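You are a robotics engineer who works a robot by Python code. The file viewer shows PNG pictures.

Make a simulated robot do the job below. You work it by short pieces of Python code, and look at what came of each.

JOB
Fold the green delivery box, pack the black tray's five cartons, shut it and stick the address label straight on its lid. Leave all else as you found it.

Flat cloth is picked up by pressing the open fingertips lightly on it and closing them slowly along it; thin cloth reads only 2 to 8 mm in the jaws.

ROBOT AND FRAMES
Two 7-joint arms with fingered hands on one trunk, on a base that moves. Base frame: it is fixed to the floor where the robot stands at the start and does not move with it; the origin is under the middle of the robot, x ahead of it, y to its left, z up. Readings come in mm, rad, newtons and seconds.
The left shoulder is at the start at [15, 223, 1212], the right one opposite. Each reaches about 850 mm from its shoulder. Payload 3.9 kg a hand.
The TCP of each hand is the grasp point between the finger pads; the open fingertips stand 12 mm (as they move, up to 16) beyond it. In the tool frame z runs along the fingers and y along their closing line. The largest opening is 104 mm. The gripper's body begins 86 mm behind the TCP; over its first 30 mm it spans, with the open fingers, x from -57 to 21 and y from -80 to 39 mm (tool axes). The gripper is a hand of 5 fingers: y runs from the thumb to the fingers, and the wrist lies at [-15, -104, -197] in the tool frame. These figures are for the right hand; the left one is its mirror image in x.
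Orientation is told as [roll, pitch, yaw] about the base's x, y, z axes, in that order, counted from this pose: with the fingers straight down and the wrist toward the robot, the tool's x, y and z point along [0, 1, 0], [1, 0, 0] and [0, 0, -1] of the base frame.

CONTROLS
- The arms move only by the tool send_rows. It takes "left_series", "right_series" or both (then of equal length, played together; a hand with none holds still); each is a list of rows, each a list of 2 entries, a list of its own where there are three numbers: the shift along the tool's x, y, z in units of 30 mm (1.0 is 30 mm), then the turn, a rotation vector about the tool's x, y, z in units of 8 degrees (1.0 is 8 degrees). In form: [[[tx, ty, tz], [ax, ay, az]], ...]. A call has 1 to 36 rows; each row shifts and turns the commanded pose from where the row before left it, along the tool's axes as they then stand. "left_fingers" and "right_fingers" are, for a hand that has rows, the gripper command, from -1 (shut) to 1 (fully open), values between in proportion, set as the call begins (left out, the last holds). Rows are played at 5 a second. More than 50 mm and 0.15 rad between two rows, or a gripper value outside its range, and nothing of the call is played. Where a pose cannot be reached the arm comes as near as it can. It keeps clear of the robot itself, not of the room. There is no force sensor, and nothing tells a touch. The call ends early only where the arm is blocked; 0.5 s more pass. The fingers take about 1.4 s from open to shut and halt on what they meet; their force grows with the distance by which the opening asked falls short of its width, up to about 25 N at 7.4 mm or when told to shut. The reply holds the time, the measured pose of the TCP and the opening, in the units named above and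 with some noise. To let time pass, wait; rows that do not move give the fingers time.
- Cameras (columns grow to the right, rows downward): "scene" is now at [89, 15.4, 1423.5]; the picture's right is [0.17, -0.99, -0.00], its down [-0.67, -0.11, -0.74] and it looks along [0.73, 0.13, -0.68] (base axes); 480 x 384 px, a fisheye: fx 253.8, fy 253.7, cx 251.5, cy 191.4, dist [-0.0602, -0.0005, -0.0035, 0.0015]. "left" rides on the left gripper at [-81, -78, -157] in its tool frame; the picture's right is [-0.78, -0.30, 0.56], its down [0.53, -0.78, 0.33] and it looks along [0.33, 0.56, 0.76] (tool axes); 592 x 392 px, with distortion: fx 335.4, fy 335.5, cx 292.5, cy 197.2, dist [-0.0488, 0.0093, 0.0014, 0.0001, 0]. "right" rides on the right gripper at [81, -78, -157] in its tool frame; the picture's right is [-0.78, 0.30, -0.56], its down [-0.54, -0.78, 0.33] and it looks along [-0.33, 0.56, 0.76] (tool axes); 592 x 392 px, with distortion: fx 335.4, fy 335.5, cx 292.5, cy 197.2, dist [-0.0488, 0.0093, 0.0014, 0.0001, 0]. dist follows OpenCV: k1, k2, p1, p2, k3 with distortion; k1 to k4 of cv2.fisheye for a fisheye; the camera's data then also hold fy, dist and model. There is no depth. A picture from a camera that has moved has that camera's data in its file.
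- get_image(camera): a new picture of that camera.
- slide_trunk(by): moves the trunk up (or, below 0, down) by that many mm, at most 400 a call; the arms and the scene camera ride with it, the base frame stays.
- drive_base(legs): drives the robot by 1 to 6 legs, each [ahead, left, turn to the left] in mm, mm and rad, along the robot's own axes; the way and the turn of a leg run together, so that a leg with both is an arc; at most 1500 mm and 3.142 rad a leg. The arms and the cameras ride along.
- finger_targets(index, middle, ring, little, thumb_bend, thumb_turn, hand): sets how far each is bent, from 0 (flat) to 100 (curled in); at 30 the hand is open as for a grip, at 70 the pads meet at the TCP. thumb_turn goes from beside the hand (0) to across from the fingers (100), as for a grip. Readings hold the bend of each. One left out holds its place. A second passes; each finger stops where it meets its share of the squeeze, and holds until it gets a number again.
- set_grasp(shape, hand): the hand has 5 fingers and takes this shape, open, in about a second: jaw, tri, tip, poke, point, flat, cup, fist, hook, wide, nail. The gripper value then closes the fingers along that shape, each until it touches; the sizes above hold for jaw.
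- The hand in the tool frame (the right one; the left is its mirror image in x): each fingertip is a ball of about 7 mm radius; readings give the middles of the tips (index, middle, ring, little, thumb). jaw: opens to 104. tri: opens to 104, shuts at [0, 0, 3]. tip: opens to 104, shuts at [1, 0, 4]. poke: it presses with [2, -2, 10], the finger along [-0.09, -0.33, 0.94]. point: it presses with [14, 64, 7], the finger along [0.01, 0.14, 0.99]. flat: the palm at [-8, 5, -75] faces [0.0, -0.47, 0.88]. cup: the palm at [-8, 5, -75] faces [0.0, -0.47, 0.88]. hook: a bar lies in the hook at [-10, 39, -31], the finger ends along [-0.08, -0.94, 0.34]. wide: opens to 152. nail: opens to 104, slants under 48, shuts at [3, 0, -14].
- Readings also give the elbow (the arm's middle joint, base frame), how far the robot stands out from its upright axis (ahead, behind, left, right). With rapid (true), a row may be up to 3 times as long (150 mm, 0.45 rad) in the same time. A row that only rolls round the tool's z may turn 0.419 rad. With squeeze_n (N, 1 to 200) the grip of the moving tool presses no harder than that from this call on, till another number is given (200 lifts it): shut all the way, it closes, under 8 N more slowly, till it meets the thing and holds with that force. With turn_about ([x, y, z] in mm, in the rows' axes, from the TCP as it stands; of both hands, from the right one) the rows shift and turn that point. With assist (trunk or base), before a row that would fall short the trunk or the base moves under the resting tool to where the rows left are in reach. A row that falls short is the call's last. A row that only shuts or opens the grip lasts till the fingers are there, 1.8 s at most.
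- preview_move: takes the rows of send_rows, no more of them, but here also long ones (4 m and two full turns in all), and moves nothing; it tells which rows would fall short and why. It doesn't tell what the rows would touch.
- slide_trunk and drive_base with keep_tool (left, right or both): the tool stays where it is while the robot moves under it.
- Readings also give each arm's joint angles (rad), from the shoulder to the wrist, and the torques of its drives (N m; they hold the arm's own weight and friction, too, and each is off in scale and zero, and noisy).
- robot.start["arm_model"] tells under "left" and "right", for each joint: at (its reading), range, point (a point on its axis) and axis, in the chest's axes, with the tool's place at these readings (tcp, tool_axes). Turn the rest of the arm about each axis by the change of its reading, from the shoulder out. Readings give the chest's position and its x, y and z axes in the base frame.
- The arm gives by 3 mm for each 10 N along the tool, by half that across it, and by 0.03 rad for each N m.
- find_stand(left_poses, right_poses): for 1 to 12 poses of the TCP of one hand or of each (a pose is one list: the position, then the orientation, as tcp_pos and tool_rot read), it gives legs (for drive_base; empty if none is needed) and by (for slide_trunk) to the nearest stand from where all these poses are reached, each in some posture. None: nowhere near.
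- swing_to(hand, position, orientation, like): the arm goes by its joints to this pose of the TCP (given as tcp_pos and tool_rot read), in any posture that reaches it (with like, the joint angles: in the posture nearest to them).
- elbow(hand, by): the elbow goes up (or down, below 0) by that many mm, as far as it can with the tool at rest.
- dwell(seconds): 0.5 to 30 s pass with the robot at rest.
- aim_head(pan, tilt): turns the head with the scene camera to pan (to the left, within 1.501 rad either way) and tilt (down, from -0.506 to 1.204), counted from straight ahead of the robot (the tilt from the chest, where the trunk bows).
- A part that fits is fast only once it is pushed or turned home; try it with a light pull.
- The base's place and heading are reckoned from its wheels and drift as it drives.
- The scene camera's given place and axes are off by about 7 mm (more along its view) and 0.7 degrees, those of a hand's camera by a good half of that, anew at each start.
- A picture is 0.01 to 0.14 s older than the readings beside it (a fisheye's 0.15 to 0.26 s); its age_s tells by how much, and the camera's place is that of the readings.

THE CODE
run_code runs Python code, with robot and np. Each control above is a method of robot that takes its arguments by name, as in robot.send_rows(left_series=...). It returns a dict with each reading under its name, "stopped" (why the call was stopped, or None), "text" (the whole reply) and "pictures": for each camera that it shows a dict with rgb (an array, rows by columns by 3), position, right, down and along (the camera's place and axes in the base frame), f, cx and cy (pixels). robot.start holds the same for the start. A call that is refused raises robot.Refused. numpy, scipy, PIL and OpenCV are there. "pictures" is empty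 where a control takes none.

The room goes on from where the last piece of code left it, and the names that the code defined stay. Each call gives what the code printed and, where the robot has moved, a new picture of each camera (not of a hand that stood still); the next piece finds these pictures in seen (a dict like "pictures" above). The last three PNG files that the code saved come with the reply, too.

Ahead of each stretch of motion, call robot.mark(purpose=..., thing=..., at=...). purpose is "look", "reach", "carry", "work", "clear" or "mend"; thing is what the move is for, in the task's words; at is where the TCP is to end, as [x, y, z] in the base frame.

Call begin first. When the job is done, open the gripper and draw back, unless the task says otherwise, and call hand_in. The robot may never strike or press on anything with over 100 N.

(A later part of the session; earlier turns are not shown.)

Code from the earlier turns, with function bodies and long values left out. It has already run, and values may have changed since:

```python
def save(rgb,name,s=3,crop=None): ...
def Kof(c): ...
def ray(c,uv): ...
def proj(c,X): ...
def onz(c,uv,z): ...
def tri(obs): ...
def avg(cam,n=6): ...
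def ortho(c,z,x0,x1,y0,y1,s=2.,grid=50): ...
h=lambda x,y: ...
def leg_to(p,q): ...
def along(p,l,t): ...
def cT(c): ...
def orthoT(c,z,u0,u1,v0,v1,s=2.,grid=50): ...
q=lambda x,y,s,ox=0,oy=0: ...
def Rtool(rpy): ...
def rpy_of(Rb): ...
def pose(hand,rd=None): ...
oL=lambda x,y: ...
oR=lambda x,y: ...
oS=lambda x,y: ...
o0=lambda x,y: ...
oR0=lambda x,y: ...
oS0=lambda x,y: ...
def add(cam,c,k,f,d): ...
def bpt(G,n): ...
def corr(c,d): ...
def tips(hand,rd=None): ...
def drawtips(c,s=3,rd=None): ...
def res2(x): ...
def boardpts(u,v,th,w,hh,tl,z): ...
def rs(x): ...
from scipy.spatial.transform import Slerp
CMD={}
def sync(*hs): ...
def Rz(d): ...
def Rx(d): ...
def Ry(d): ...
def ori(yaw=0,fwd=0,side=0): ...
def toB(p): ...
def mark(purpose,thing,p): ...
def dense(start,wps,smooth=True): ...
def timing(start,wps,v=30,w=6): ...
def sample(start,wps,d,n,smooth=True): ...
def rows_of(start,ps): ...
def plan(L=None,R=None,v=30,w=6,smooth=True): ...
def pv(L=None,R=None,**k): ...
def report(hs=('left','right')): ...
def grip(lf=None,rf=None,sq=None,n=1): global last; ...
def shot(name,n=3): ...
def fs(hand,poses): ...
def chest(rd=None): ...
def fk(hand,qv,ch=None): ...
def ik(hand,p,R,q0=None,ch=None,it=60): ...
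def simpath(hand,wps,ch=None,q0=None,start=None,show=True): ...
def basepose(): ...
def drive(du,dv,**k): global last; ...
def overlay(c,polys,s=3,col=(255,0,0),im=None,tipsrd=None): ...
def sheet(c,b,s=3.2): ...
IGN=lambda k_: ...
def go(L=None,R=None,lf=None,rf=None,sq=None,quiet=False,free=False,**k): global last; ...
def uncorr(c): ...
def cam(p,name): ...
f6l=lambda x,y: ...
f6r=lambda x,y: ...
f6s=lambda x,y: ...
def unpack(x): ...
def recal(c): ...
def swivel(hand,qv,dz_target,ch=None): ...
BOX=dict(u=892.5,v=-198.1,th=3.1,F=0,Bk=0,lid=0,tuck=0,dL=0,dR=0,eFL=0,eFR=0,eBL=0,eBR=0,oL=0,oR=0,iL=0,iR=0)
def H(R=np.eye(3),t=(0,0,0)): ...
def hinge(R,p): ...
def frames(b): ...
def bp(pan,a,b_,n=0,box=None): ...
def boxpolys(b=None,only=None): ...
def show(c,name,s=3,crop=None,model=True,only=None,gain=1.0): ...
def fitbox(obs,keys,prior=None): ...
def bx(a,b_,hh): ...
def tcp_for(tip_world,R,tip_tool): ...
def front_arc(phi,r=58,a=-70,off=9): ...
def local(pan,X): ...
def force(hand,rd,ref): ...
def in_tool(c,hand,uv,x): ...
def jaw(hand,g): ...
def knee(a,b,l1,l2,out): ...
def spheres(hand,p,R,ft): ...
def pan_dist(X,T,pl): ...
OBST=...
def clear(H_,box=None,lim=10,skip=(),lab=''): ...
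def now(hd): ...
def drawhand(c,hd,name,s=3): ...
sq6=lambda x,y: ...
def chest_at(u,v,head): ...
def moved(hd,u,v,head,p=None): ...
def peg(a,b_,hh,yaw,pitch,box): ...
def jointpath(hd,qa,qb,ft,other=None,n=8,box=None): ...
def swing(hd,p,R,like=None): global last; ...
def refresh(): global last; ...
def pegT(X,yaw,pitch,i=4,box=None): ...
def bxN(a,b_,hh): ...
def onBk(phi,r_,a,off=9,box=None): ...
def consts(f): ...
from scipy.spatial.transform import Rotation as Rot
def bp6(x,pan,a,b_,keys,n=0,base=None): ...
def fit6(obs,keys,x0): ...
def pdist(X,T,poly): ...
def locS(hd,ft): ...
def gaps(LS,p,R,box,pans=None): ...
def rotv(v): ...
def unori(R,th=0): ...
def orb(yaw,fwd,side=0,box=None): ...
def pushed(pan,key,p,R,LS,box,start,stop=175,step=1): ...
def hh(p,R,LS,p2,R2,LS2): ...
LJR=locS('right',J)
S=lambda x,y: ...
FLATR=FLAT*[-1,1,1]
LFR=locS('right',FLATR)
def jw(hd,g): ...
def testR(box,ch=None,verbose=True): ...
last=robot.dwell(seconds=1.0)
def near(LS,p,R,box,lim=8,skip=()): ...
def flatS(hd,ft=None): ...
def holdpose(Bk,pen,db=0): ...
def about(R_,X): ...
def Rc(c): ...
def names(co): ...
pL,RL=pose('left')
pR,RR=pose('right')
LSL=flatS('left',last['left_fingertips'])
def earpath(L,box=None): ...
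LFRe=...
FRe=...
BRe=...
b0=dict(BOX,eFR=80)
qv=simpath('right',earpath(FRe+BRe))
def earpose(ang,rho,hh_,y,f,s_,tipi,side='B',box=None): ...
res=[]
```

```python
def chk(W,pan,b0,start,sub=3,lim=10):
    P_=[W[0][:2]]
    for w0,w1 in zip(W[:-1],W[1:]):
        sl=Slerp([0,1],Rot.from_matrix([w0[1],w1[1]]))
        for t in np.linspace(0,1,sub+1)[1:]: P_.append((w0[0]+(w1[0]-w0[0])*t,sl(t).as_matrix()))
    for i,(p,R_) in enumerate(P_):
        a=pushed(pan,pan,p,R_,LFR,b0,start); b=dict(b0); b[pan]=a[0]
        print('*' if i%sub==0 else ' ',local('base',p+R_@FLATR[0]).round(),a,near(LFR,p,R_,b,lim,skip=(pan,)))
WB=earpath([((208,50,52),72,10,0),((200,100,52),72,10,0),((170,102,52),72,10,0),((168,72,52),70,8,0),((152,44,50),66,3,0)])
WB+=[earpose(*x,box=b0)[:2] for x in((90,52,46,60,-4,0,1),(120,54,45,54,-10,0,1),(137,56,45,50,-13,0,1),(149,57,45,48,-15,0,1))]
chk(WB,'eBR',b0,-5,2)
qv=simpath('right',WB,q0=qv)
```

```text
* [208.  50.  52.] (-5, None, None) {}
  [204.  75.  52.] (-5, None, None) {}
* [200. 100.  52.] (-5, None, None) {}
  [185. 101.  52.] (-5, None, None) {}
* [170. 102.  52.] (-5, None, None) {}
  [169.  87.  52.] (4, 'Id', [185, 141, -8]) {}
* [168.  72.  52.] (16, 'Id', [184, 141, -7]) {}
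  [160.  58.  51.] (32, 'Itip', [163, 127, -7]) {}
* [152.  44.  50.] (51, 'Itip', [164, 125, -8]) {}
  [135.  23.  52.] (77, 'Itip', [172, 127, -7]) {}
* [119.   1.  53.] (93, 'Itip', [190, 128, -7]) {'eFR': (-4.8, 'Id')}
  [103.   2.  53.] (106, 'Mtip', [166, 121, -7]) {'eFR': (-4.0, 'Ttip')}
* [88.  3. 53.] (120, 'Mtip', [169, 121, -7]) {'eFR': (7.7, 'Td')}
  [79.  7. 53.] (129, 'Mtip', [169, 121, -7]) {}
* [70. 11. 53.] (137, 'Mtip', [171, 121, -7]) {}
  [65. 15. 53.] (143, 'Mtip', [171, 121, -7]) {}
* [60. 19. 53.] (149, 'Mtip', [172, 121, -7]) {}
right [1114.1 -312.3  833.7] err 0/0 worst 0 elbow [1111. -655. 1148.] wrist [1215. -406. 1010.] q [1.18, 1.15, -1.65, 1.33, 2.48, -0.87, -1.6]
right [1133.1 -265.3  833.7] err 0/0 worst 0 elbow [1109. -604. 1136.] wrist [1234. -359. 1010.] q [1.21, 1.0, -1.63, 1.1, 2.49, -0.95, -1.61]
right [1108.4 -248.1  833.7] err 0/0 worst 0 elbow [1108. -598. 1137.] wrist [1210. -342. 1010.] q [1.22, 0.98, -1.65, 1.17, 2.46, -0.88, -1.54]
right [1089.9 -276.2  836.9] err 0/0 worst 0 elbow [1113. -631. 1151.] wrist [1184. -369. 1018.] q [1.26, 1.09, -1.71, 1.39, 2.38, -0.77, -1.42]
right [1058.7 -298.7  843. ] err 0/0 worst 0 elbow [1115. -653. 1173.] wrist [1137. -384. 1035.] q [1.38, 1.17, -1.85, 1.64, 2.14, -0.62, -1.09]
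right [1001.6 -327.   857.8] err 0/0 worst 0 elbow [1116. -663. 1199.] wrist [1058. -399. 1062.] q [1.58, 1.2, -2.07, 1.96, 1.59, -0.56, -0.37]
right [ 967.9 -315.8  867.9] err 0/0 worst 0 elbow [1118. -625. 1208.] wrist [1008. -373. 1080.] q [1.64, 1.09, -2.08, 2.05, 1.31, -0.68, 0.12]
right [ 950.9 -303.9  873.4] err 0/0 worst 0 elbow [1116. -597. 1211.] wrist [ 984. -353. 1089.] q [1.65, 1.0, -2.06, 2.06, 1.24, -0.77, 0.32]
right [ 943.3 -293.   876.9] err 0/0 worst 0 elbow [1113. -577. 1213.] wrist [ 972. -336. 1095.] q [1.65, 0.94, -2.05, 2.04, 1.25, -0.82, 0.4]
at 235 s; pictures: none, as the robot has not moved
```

```python
WB=earpath([((208,50,52),72,10,0),((200,100,52),72,10,0),((170,102,52),72,10,0),((168,72,52),70,8,0),((152,46,50),66,3,0),((126,26,50),60,-4,0),((98,16,52),53,-11,0),((76,14,53),49,-14,0),((59,19,53),48,-15,0)])
chk(WB,'eBR',b0,-5,2)
q0=np.array(last['right_joint angles']); print(q0)
# way out of the pinch
B3=lambda a,b,h_: bx(a,b,h_)
Wout=[(pR+Rz(BOX['th'])@np.array([14,0,8]),RR),(pR+Rz(BOX['th'])@np.array([40,0,62]),orb(15,-4,15)),(B3(90,-130,110),orb(50,5,5))]
for p,R_ in Wout: print(local('base',p).round(),near(LJR,p,R_,BOX,20),hh(p,R_,LJR,pL,RL,LSL))
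WF=earpath(FRe)
print(local('base',WF[0][0]).round())
for t in (0,):
    p,R_=Wout[-1]; print(near(LFR,p,R_,BOX,30))
qv=simpath('right',Wout+WF[:1],q0=q0)
```

```text
* [208.  50.  52.] (-5, None, None) {}
  [204.  75.  52.] (-5, None, None) {}
* [200. 100.  52.] (-5, None, None) {}
  [185. 101.  52.] (-5, None, None) {}
* [170. 102.  52.] (-5, None, None) {}
  [169.  87.  52.] (4, 'Id', [185, 141, -8]) {}
* [168.  72.  52.] (16, 'Id', [184, 141, -7]) {}
  [160.  59.  51.] (31, 'Itip', [163, 127, -7]) {}
* [152.  46.  50.] (49, 'Itip', [163, 125, -7]) {}
  [139.  36.  50.] (69, 'Itip', [161, 125, -7]) {}
* [126.  26.  50.] (86, 'Itip', [166, 125, -7]) {}
  [112.  21.  51.] (101, 'Itip', [170, 126, -7]) {'eFR': (-5.5, 'Ttip')}
* [98. 16. 52.] (116, 'Mtip', [153, 120, -8]) {'eFR': (4.3, 'Td')}
  [87. 15. 53.] (127, 'Mtip', [158, 120, -8]) {}
* [76. 14. 53.] (135, 'Mtip', [164, 121, -7]) {}
  [67. 17. 53.] (143, 'Mtip', [168, 121, -7]) {}
* [59. 19. 53.] (150, 'Mtip', [172, 121, -7]) {}
[ 1.1  0.6 -1.6  2.2  0.5 -1.2  1.7]
[-25. -69.  44.] {'base': (19.2, 'Rtip'), 'F': (19.1, 'Tp')} (12, 'Id', 'Mtip')
[  1. -69.  98.] {} (24, 'Itip', 'Mtip')
[  90. -130.  110.] {} (111, 'Itip', 'Mtip')
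[ 252. -156.    1.]
{}
right [ 785.1 -233.2  865.6] err 0/0 worst 0 elbow [1072. -526. 1079.] wrist [ 830. -347. 1053.] q [1.07, 0.69, -1.59, 2.18, 0.51, -1.14, 1.69]
right [ 807.4 -246.7  919.6] err 0/0 worst 0 elbow [1091. -529. 1126.] wrist [ 845. -352. 1113.] q [1.25, 0.76, -1.58, 2.28, 0.7, -1.2, 1.49]
right [ 852.2 -344.6  932. ] err 0/0 worst 0 elbow [1113. -676. 1178.] wrist [ 922. -449. 1117.] q [1.37, 1.24, -1.75, 2.48, 0.87, -0.71, 0.64]
right [ 977.5 -450.   822.5] err 0/0 worst 0 elbow [1093. -753. 1182.] wrist [1117. -530.  978.] q [1.18, 1.47, -1.94, 1.85, 2.64, -0.78, -2.13]
at 235 s; pictures: none, as the robot has not moved
```

```python
print([ (j['range']) for j in robot.start['arm_model']['right']['joints']] if 'joints' in robot.start['arm_model']['right'] else robot.start['arm_model']['right'])
mark('work','green delivery box: hold the walls upright',CMD['left'][0]-[0,0,5])
go(L=[(CMD['left'][0]-[0,0,5],CMD['left'][1],4)])
mark('clear','front wall of the green delivery box',Wout[-1][0])
go(R=[(CMD['right'][0]+[0,0,.5],CMD['right'][1],.4),(Wout[0][0],Wout[0][1],4)],rf=1)
sc=shot('scene'); show(sc,'a.png',5,(120,90,380,310),model=True)
cr=shot('right'); show(cr,'c.png',2,model=True)
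```

```text
{'at': [1.63206, 0.90827, -1.70117, 2.2225, 0.89413, -1.3439, 1.42105], 'range': [[-1.15192, 2.96706], [-0.40143, 2.56563], [-2.56563, 2.56563], [0.03491, 2.51327], [-2.86234, 2.86234], [-2.00713, 2.00713], [-3.00197, 3.00197]], 'point': [[38.5, -153.5, 0.6], [38.5, -223.0, 0.6], [98.8, -300.5, 4.4], [255.3, -469.1, 11.6], [299.3, -381.1, 2.7], [351.6, -183.0, -15.3], [385.5, -183.1, -58.6]], 'axis': [[0.0, -1.0, 0.0], [0.0624, 0.0, -0.998], [0.6138, -0.7885, 0.0384], [0.0404, 0.08, 0.996], [0.2544, 0.9631, -0.0876], [0.7786, -0.1502, 0.6093], [0.6162, -0.0008, -0.7876]], 'slides': [False, False, False, False, False, False, False], 'tcp': [459.6, -168.2, -210.6], 'tool_axes': [[0.0013, 1.0, 0.0], [0.9998, -0.0013, 0.0181], [0.0181, 0.0, -0.9998]]}
left at [ 717.  -149.4  825.6] err [-0.3  0.6  7.7] rot err [ 0.5 -1.3 -0. ] w 0.1 elbow [ 359.8 -210.2  953.3] tq [5.63, 6.42, -0.02, -0.7, -2.28, 0.3, 0.27]
right at [ 783.5 -232.7  866. ] err [-1.7  0.5  0.4] rot err [ 0.2  0.2 -0.1] w 97.8 elbow [1074.6 -522.2 1078.2] tq [16.6, 1.27, 7.87, 3.87, -0.76, 0.27, -0.15]
at 242 s; pictures: scene, right, a.png, c.png
```

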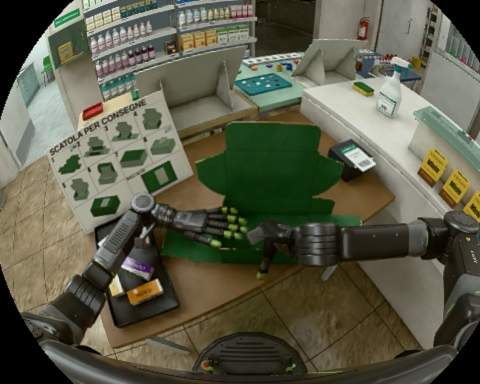

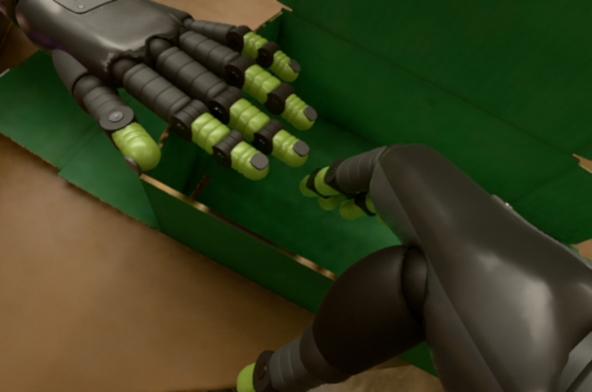

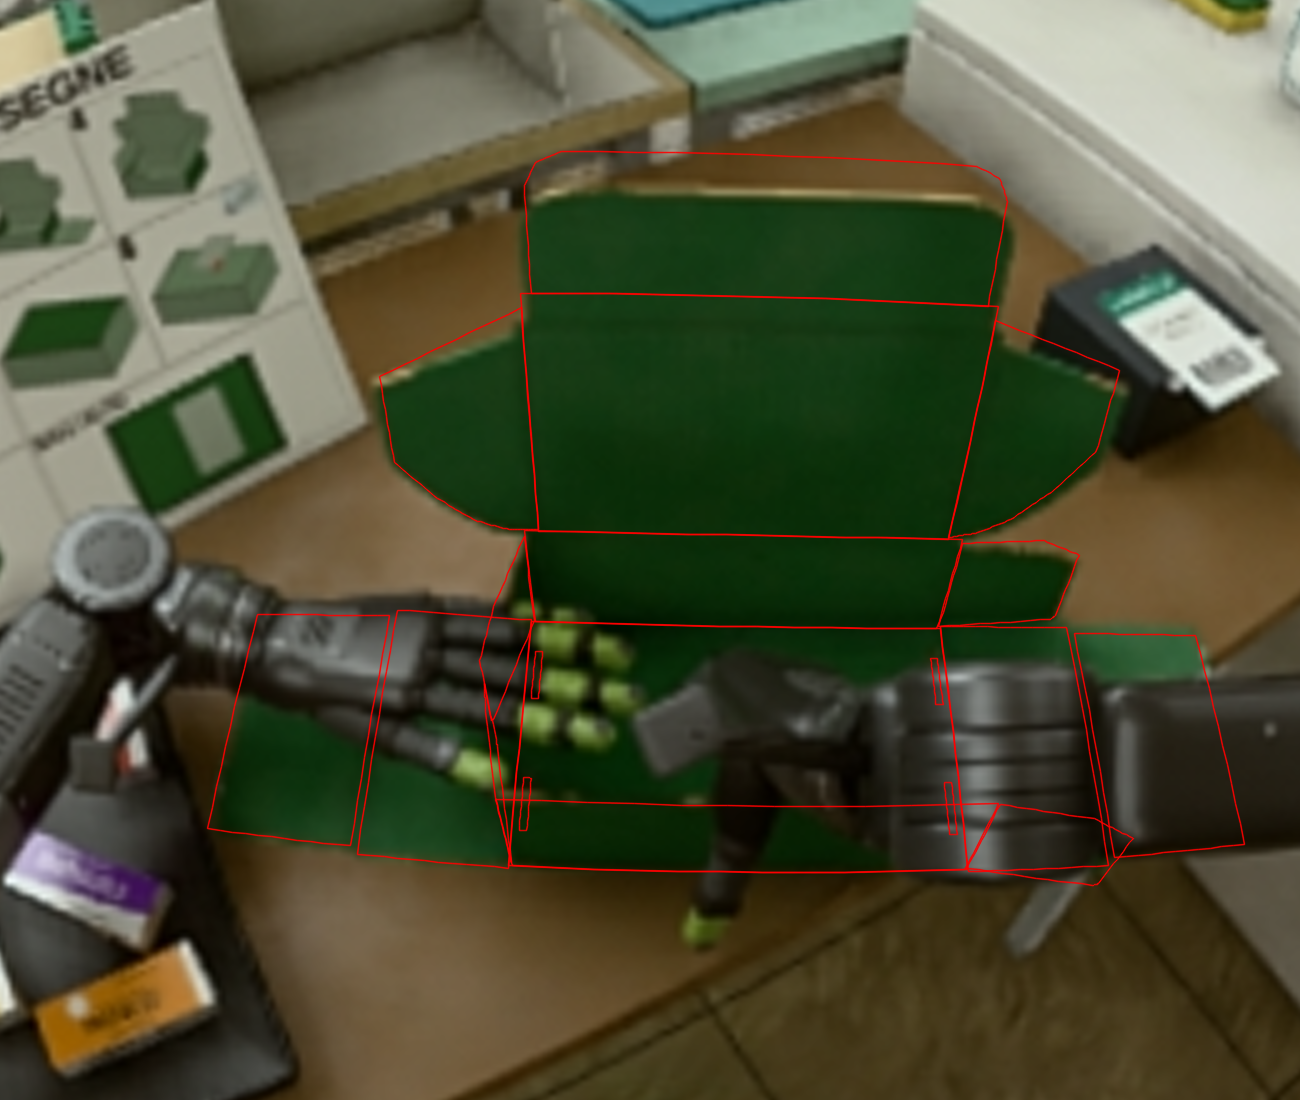

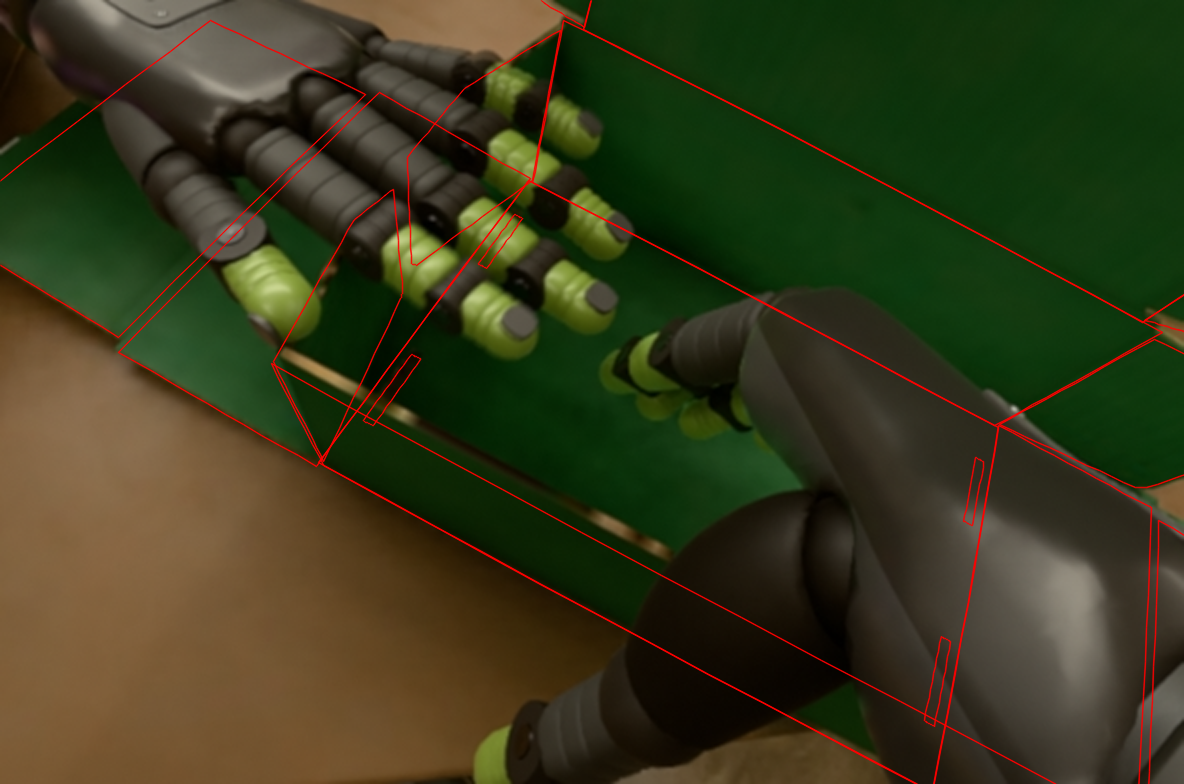

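```python
BOX.update(F=91,Bk=91,lid=0)
mark('reach','right front ear of the green delivery box',WF[0][0])
go(R=Wout[1:],v=35,w=8)
last=robot.set_grasp(shape='flat',hand='right')
print(last['right_fingertips'])
pv(R=WF[:1],v=35,w=8)
print(local('base',tips('right')[0]),near(LFR,*pose('right'),BOX,40))
for t in (.25,.5,.75):
    p=CMD['right'][0]*(1-t)+WF[0][0]*t; R_=Slerp([0,1],Rot.from_matrix([CMD['right'][1],WF[0][1]]))(t).as_matrix(); print(t,near(LFR,p,R_,BOX,30))
```

```text
right at [ 850.1 -346.   931.7] err [-2.1 -1.4 -0.3] rot err [ 0.2 -0.1  0.1] w 97.8 elbow [1113.4 -673.8 1174.1] tq [11.11, 2.18, 6.74, 2.99, -0.33, 0.42, -0.02]
[[10.6, 90.7, -17.6], [-10.6, 100.4, -14.3], [-31.9, 91.0, -17.1], [-53.3, 71.1, -30.8], [47.2, 51.8, -45.1]]
7 rows: ['every row is in reach']
[ 15.  -81.7 135.8] {}
0.25 {}
0.5 {'F': (15.3, 'Rtip'), 'eFR': (20.7, 'Ltip')}
0.75 {'F': (26.0, 'Rtip'), 'eFR': (0.6, 'Ltip')}
at 245 s; pictures: scene, right, left
```

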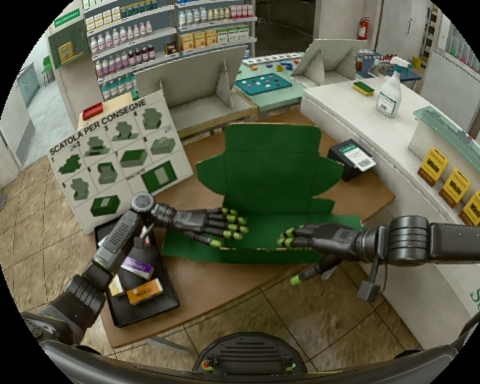

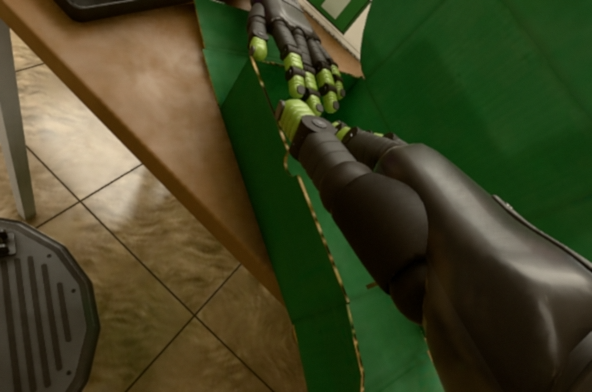

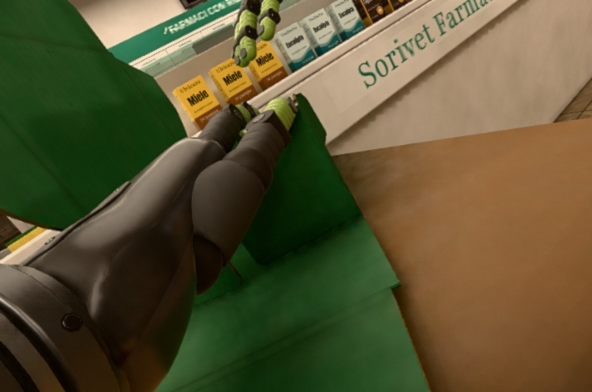

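```python
Wm=earpath([((120,-165,105),78,12,0)])
go(R=Wm+WF[:1],v=35,w=8,quiet=True)
mark('work','right front ear of the green delivery box',WF[-1][0])
go(R=WF[1:5],v=20,w=6)
print(last['right_fingertips'])
sc=shot('scene'); BOX['eFR']=103; show(sc,'a.png',5,(120,90,380,310),model=True)
cr=shot('right'); show(cr,'c.png',2,model=True)
```

```text
right at [1016.3 -286.3  830.1] err [ 0.2 -0.5 -0.2] rot err [ 0.1  0.1 -0.1] w 0.0 elbow [1102.3 -666.8 1120.3] tq [14.56, 6.01, 8.47, 2.22, 1.06, -0.2, 0.1]
[[11.1, 92.9, -20.8], [-10.4, 105.6, -18.6], [-32.9, 95.5, -21.9], [-54.8, 75.1, -36.4], [40.8, 57.2, -46.6]]
at 251 s; pictures: scene, right, left, a.png, c.png
```

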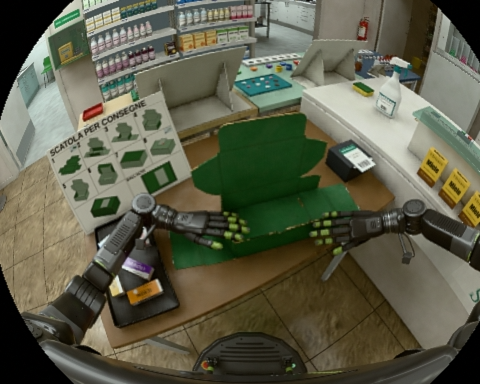

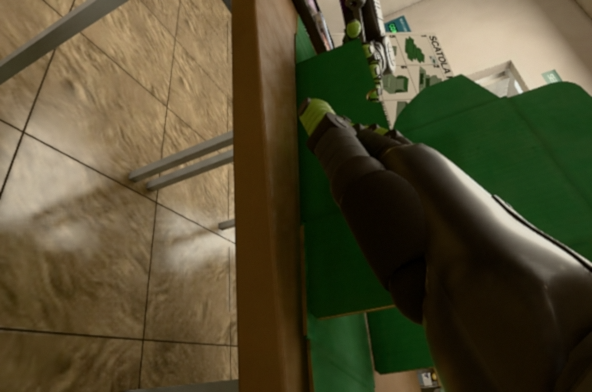

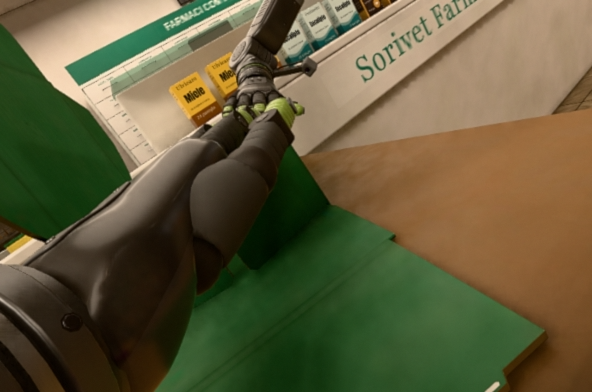

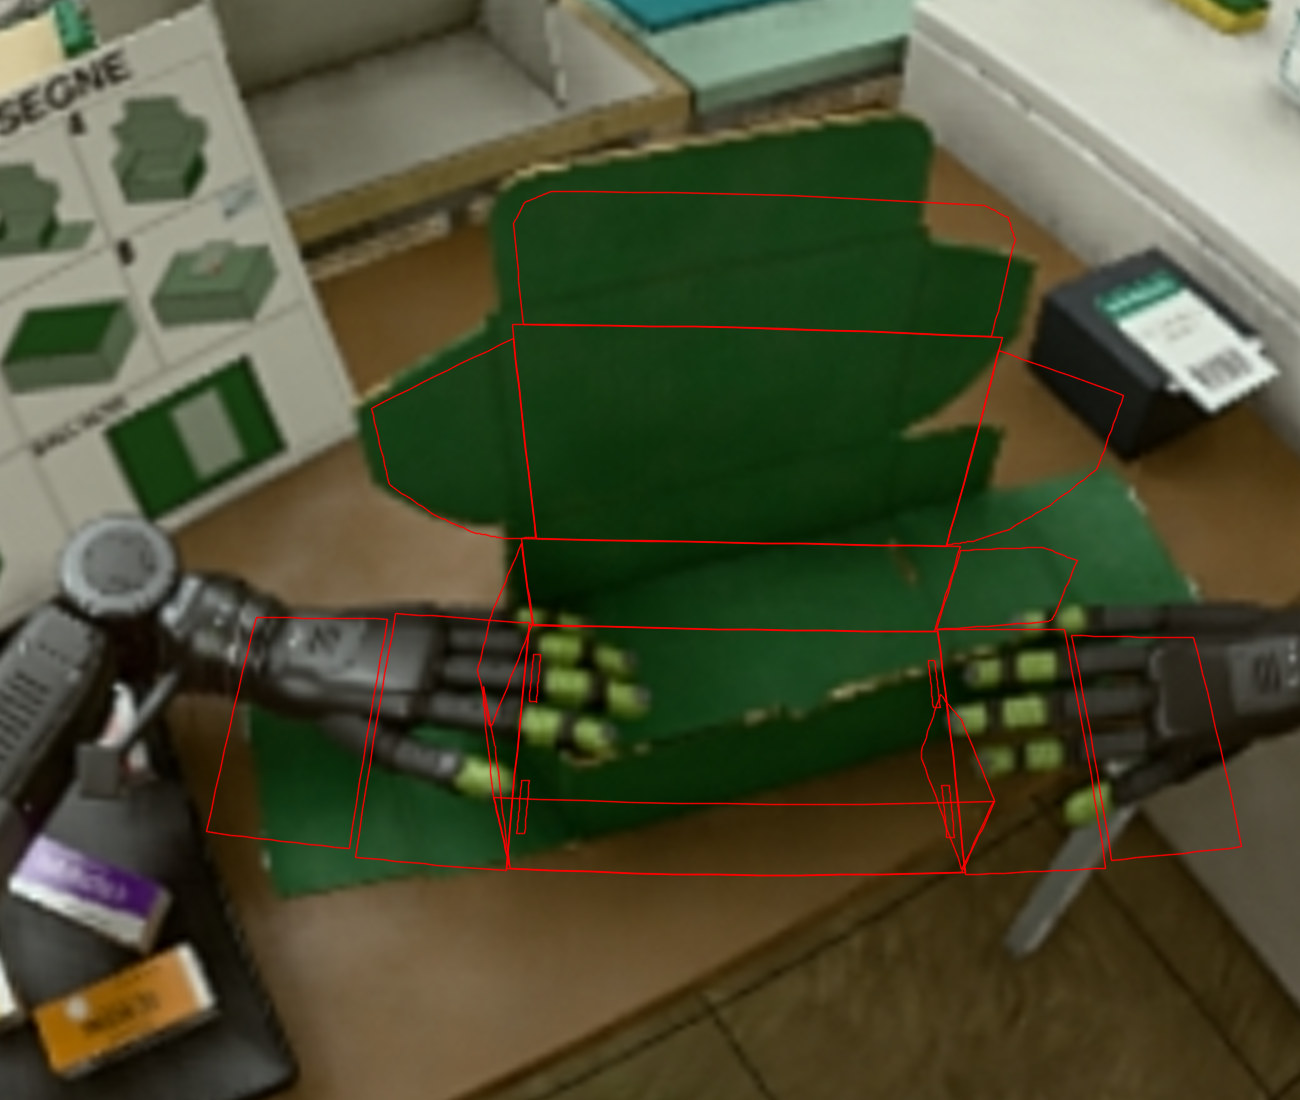

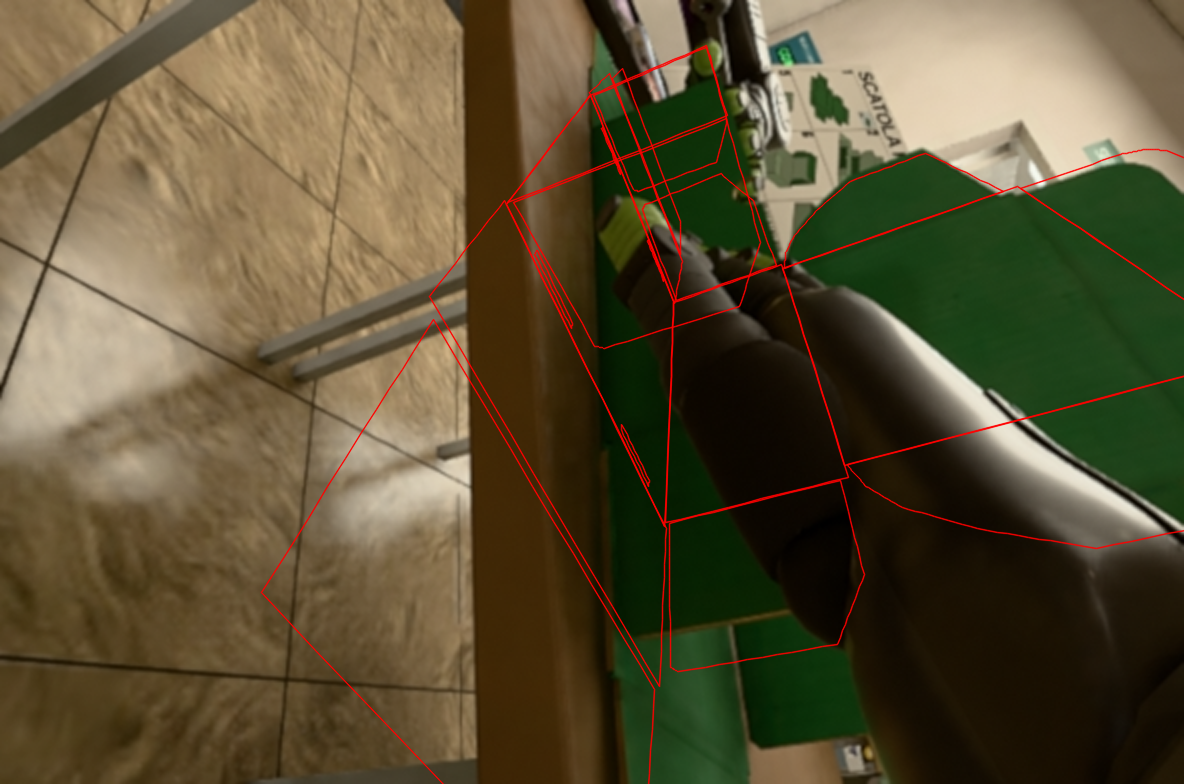

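```python
BOX['eFR']=10
obs=[(sc,'base',-116.5,-76,S(583,843)),(sc,'oR',194,77.4,S(1020,492)),(sc,'iR',278,70.5,S(1118,470)),(sc,'iL',-278,-70.5,S(280,897)),(sc,'Bk',114.5,155,S(905,433)),(sc,'lid',106.8,303,S(925,228)),(sc,'F',-114.5,-152,S(565,760))]
fitbox(obs,['u','v','th','F','Bk','lid','oL'])
show(sc,'a.png',5,(120,90,380,310),model=True)
cl=shot('left'); show(cl,'b.png',2,model=True,gain=1.3); show(cr,'c.png',2,model=True,gain=1.3)
```

```text
{'u': 875.1, 'v': -150.1, 'th': -13.9, 'F': 94.4, 'Bk': 87.8, 'lid': 2.1, 'oL': 0.0} res [-0.5 -0.5 -3.4  1.  -0.3  1.8 -0.7  0.5  0.5 -0.4  1.7 -1.3  1.6 -0.5]
at 251 s; pictures: a.png, b.png, c.png
```

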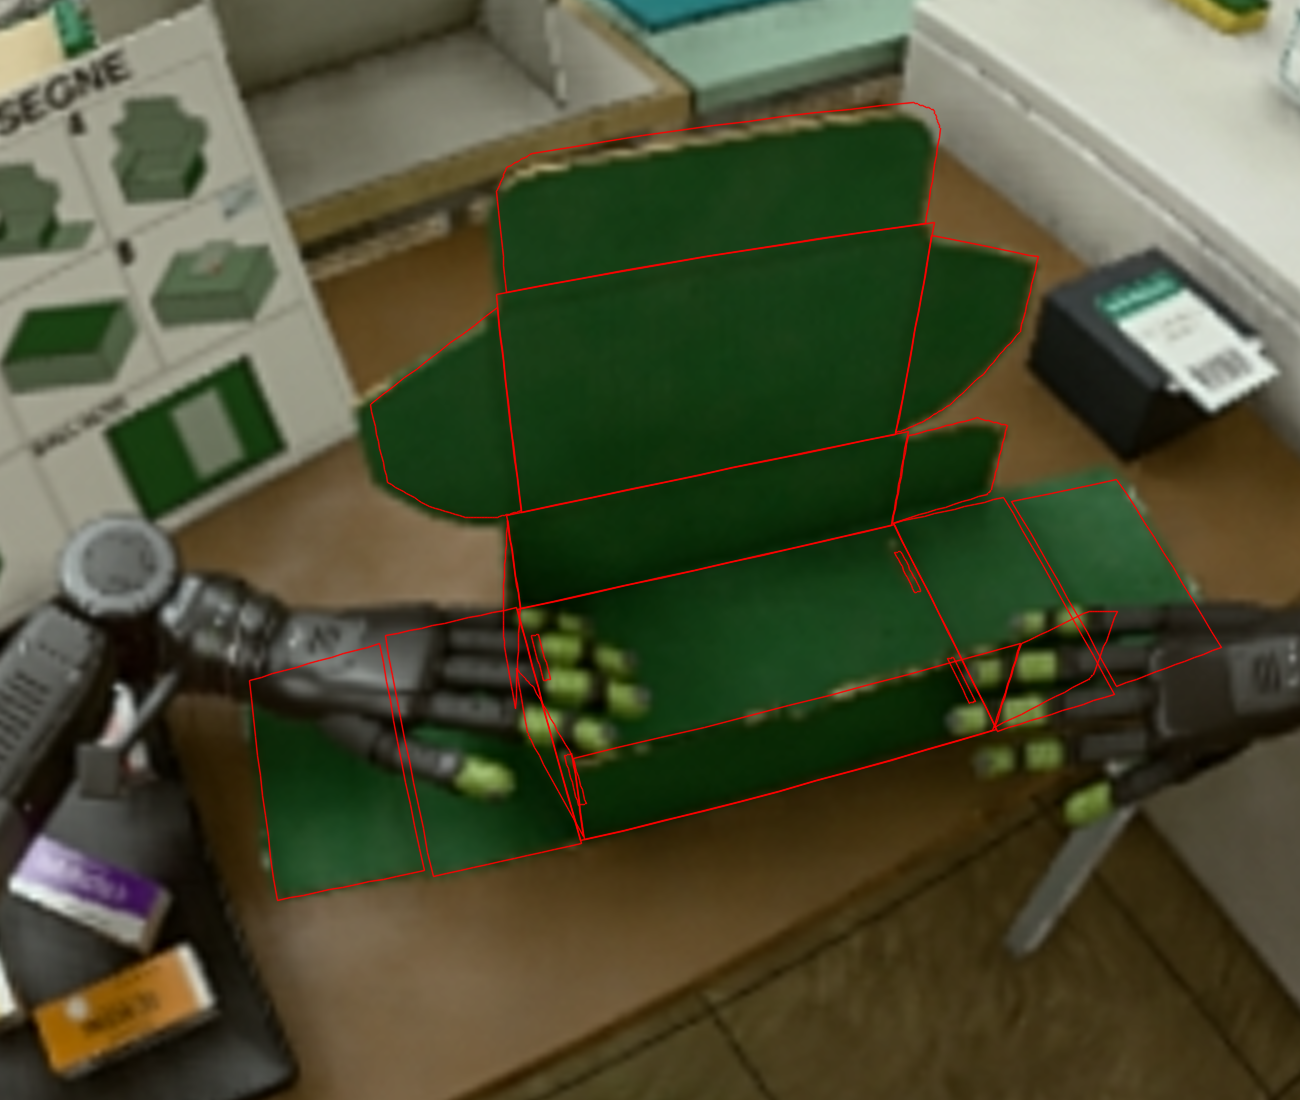

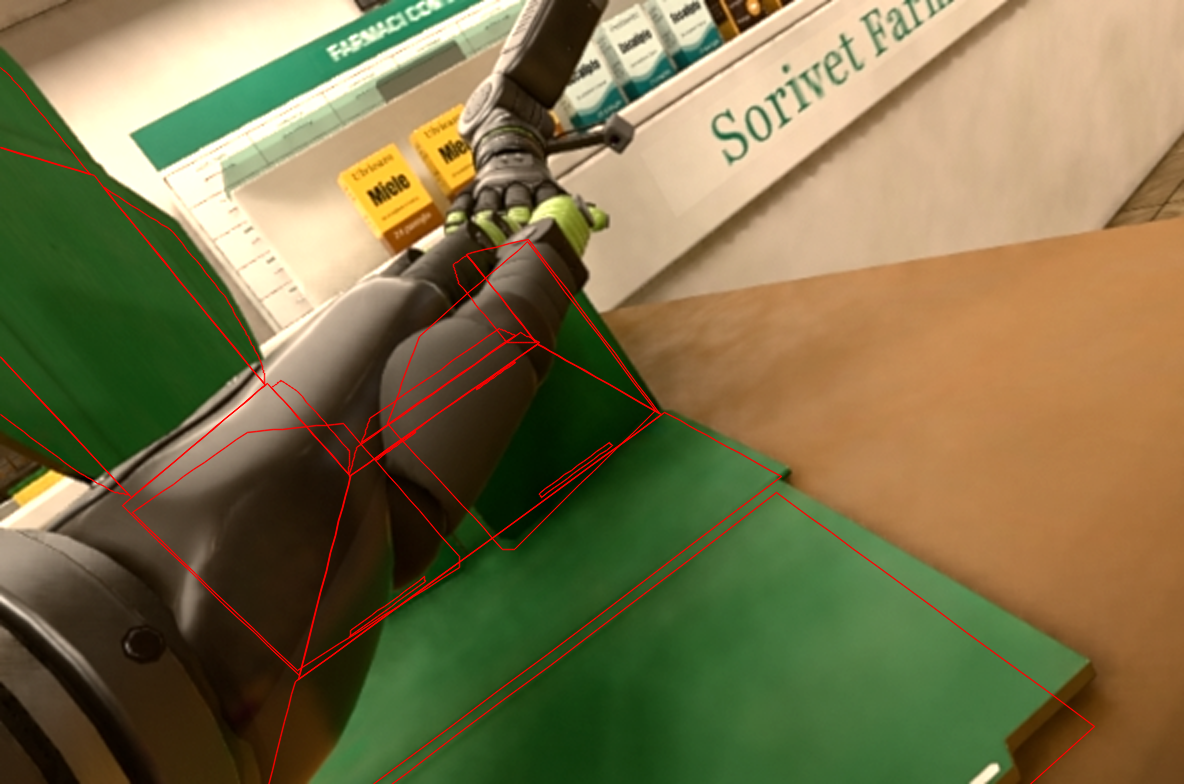

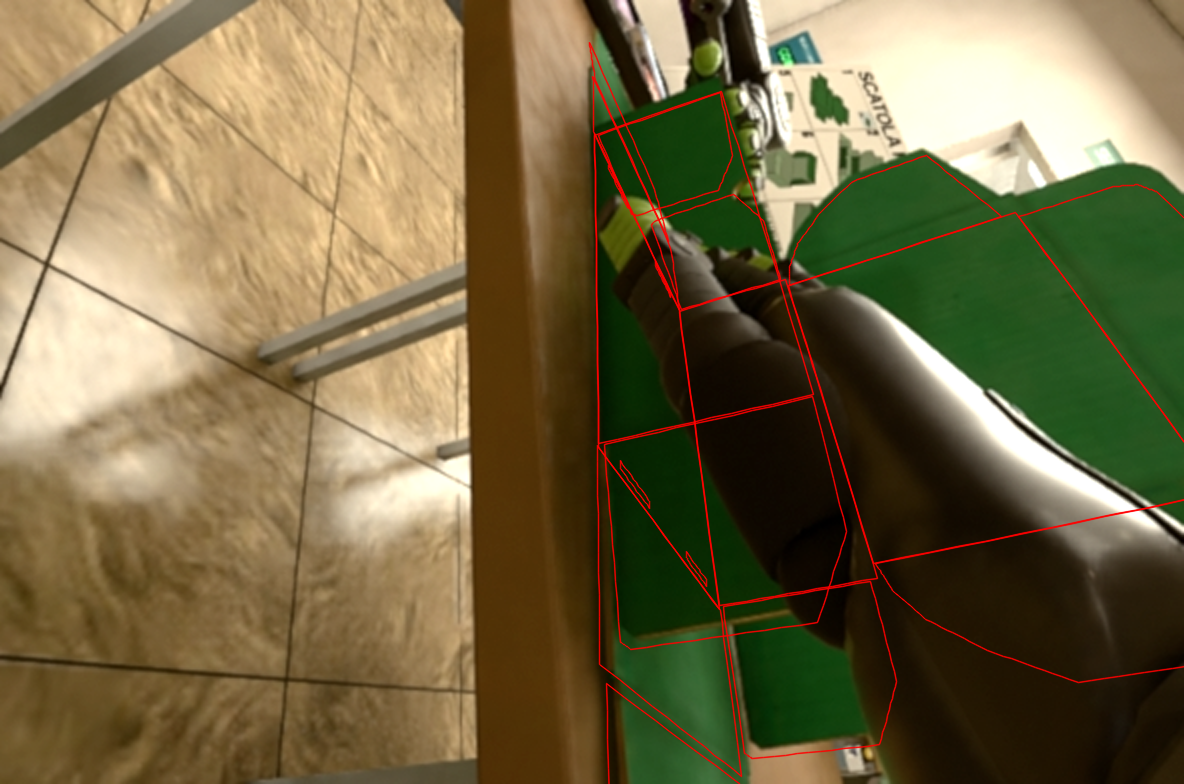

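```python
WIDE=np.array([[6,83,-16],[-11,85,-13],[-28,83,-18],[-43,75,-36],[0,-83,-16.]])
LW=locS('right',WIDE)
q0=np.array(last['right_joint angles']); print(q0)
B31=dict(BOX,u=842,v=-187,th=-31,F=91,Bk=90)
for box in (BOX,B31):
  for sd in (50,62):
    W=[(bp('base',a,b,h_,box),orb(y,0,sd,box)) for a,b,h_,y in((230,0,58,15),(175,5,56,15),(160,0,55,0),(75,0,52,0))]
    print(box['th'],sd,[{k:v for k,v in near(LW,p,R_,box,25).items() if k in OBST} for p,R_ in W])
    simpath('right',W,q0=q0)
```

```text
[ 0.9  1.1 -1.5  1.5  2.6 -0.8 -2.3]
-13.935161236347808 50 [{'dispenser': (-9, 'Lp'), 'label': (-12, 'palm'), 'counter': (13, 'wrist'), 'shelf': (4, 'wrist')}, {'dispenser': (21, 'palm'), 'label': (21, 'palm')}, {}, {}]
right [1098.4 -205.5  880. ] err 0/0 worst 0 elbow [1086. -521. 1119.] wrist [1261. -307.  995.] q [1.23, 0.72, -1.71, 0.63, 2.83, -1.24, -0.78]
right [1046.2 -187.4  878. ] err 0/0 worst 0 elbow [1093. -535. 1126.] wrist [1209. -289.  993.] q [1.25, 0.77, -1.73, 0.91, 2.81, -1.02, -0.71]
right [1030.4 -188.7  877. ] err 0/0 worst 0 elbow [1109. -590. 1137.] wrist [1161. -329.  992.] q [1.24, 0.94, -1.75, 1.3, 2.81, -0.59, -0.57]
right [ 947.9 -168.2  874. ] err 0/0 worst 0 elbow [1106. -570. 1139.] wrist [1079. -308.  989.] q [1.28, 0.89, -1.83, 1.51, 2.76, -0.32, -0.46]
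-13.935161236347808 62 [{'dispenser': (-9, 'Lp'), 'label': (-11, 'palm'), 'counter': (-28, 'wrist'), 'shelf': (-16, 'wrist')}, {'dispenser': (19, 'palm'), 'label': (14, 'flange'), 'counter': (18, 'wrist')}, {}, {}]
right [1098.4 -205.5  880. ] err 6/1 worst 6 elbow [1047. -471. 1083.] wrist [1275. -312.  963.] q [1.13, 0.51, -1.5, 0.17, 2.8, -1.57, -0.77]
right [1046.2 -187.4  878. ] err 0/0 worst 0 elbow [1070. -511. 1087.] wrist [1229. -288.  957.] q [1.11, 0.65, -1.5, 0.62, 2.8, -1.29, -0.68]
right [1030.4 -188.7  877. ] err 0/0 worst 0 elbow [1094. -591. 1091.] wrist [1181. -334.  956.] q [1.0, 0.89, -1.43, 1.13, 2.82, -0.8, -0.57]
right [ 947.9 -168.2  874. ] err 0/0 worst 0 elbow [1091. -586. 1085.] wrist [1099. -313.  953.] q [0.99, 0.87, -1.48, 1.37, 2.78, -0.53, -0.51]
-31 50 [{}, {}, {}, {}]
right [1039.1 -305.5  880. ] err 0/0 worst 0 elbow [1108. -701. 1155.] wrist [1165. -450.  995.] q [1.07, 1.28, -1.63, 1.6, 2.8, -0.56, -0.65]
right [ 994.6 -272.8  878. ] err 0/0 worst 0 elbow [1111. -678. 1149.] wrist [1120. -417.  993.] q [1.12, 1.21, -1.69, 1.68, 2.72, -0.41, -0.55]
right [ 979.1 -269.4  877. ] err 0/0 worst 0 elbow [1109. -694. 1154.] wrist [1063. -442.  992.] q [1.12, 1.26, -1.76, 1.91, 2.73, 0.0, -0.45]
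right [ 906.3 -225.6  874. ] err 0/0 worst 0 elbow [1114. -624. 1149.] wrist [ 990. -398.  989.] q [1.27, 1.05, -1.96, 1.98, 2.81, 0.27, -0.44]
-31 62 [{}, {}, {}, {}]
right [1039.1 -305.5  880. ] err 0/0 worst 0 elbow [1096. -704. 1109.] wrist [1185. -456.  959.] q [0.68, 1.2, -1.18, 1.44, 2.83, -0.78, -0.64]
right [ 994.6 -272.8  878. ] err 0/0 worst 0 elbow [1095. -688. 1098.] wrist [1140. -423.  957.] q [0.71, 1.14, -1.22, 1.54, 2.76, -0.63, -0.57]
right [ 979.1 -269.4  877. ] err 0/0 worst 0 elbow [1085. -723. 1093.] wrist [1081. -452.  956.] q [0.46, 1.2, -1.04, 1.79, 2.83, -0.23, -0.59]
right [ 906.3 -225.6  874. ] err 0/0 worst 0 elbow [1088. -674. 1076.] wrist [1008. -408.  953.] q [0.67, 1.07, -1.31, 1.88, 2.75, 0.03, -0.5]
at 251 s; pictures: none, as the robot has not moved
```

```python
p0,R0=CMD['right']; print(local('base',p0).round(),unori(R0,BOX['th']),[local('base',t).round() for t in tips('right')])
W1=[(p0+Rz(BOX['th'])@[5,-18,35],R0),(bx(185,-65,118),orb(12,0,42))]
print(np.degrees(Rot.from_matrix(W1[1][1]@R0.T).magnitude()))
def along(W,LS,box=None,start=None,hd='right',n=3,lim=15,skip=(),other=None):
    P_=[start or CMD[hd]]
    for w1 in W:
        w0=P_[-1]; sl=Slerp([0,1],Rot.from_matrix([w0[1],w1[1]]))
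        for t in np.linspace(0,1,n+1)[1:]: P_.append((w0[0]+(w1[0]-w0[0])*t,sl(t).as_matrix()))
    for i,(p,R_) in enumerate(P_):
        print('*' if i%n==0 else ' ',(np.linalg.inv(frames(box or BOX)['base'])@np.r_[p,1])[:3].round(),near(LS,p,R_,box or BOX,lim,skip),hh(p,R_,LS,*other) if other else '')
along(W1,LFR)
pv(R=W1,v=35,w=8); simpath('right',W1,q0=q0)
bE=dict(BOX,eFR=-5,F=91)
W2=[(bx(200,8,88),orb(12,0,42)),(bx(178,10,58),orb(12,0,42))]
along(W2,LW,bE,W1[-1])
```

```text
[169. -98.   8.] [ 87.8  18.  -28. ] [array([  85., -114.,   49.]), array([ 76., -94.,  61.]), array([ 91., -76.,  71.]), array([118., -65.,  86.]), array([ 120., -154.,   47.])]
92.1956380477742
* [169. -98.   8.] {'F': (-1.1, 'Rtip'), 'eFR': (1.4, 'Ltip')} 
  [ 171. -104.   20.] {'F': (7.3, 'Rtip'), 'eFR': (11.9, 'Ltip')} 
  [ 173. -110.   32.] {} 
* [ 174. -116.   43.] {} 
  [178. -99.  68.] {} 
  [181. -82.  93.] {} 
* [185. -65. 118.] {} 
14 rows: ['every row is in reach']
right [1016.6 -304.5  865.3] err 0/0 worst 0 elbow [1107. -692. 1142.] wrist [1144. -424. 1005.] q [0.99, 1.24, -1.48, 1.64, 2.62, -0.8, -2.27]
right [1039.  -257.8  940. ] err 0/0 worst 0 elbow [1119. -643. 1186.] wrist [1179. -367. 1077.] q [1.45, 1.14, -1.81, 1.5, 2.56, -0.77, -0.47]
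* [185. -65. 118.] {} 
  [190. -41. 108.] {} 
  [195. -16.  98.] {} 
* [200.   8.  88.] {'dispenser': (9, 'Lp')} 
  [193.   9.  78.] {'dispenser': (10, 'Lp')} 
  [185.   9.  68.] {'eBR': (6.6, 'Mtip')} 
* [178.  10.  58.] {'eBR': (2.0, 'Itip')}
at 251 s; pictures: scene
```

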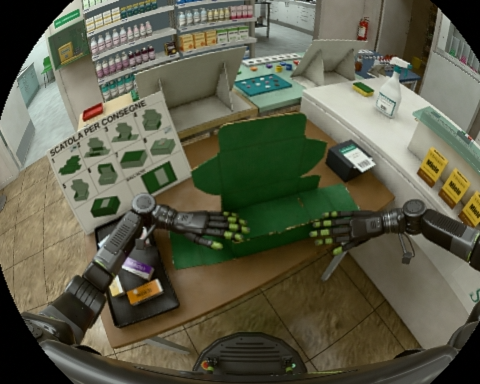

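```python
mark('reach','both right ears of the green delivery box',W1[-1][0])
go(R=W1,v=35,w=8)
last=robot.set_grasp(shape='wide',hand='right'); print(last['right_fingertips'],last['right_width'],last['right_joint angles'])
sc=shot('scene'); show(sc,'a.png',5,(120,90,380,310),model=True)
cr=shot('right'); show(cr,'c.png',2,model=True,gain=1.3)
```

```text
right at [1038.7 -258.4  938. ] err [-0.4 -0.7 -2. ] rot err [-0.1  0.4 -0.2] w 0.0 elbow [1117.4 -649.4 1170.3] tq [16.63, 2.68, 9.7, 1.53, 0.82, 0.16, -0.09]
[[5.8, 83.4, -14.9], [-10.9, 85.3, -13.1], [-28.5, 86.1, -17.9], [-46.8, 75.8, -36.5], [12.9, -73.1, -7.9]] 127.3 [1.325, 1.159, -1.635, 1.515, 2.463, -0.803, -0.4]
at 255 s; pictures: scene, right, left, a.png, c.png
```

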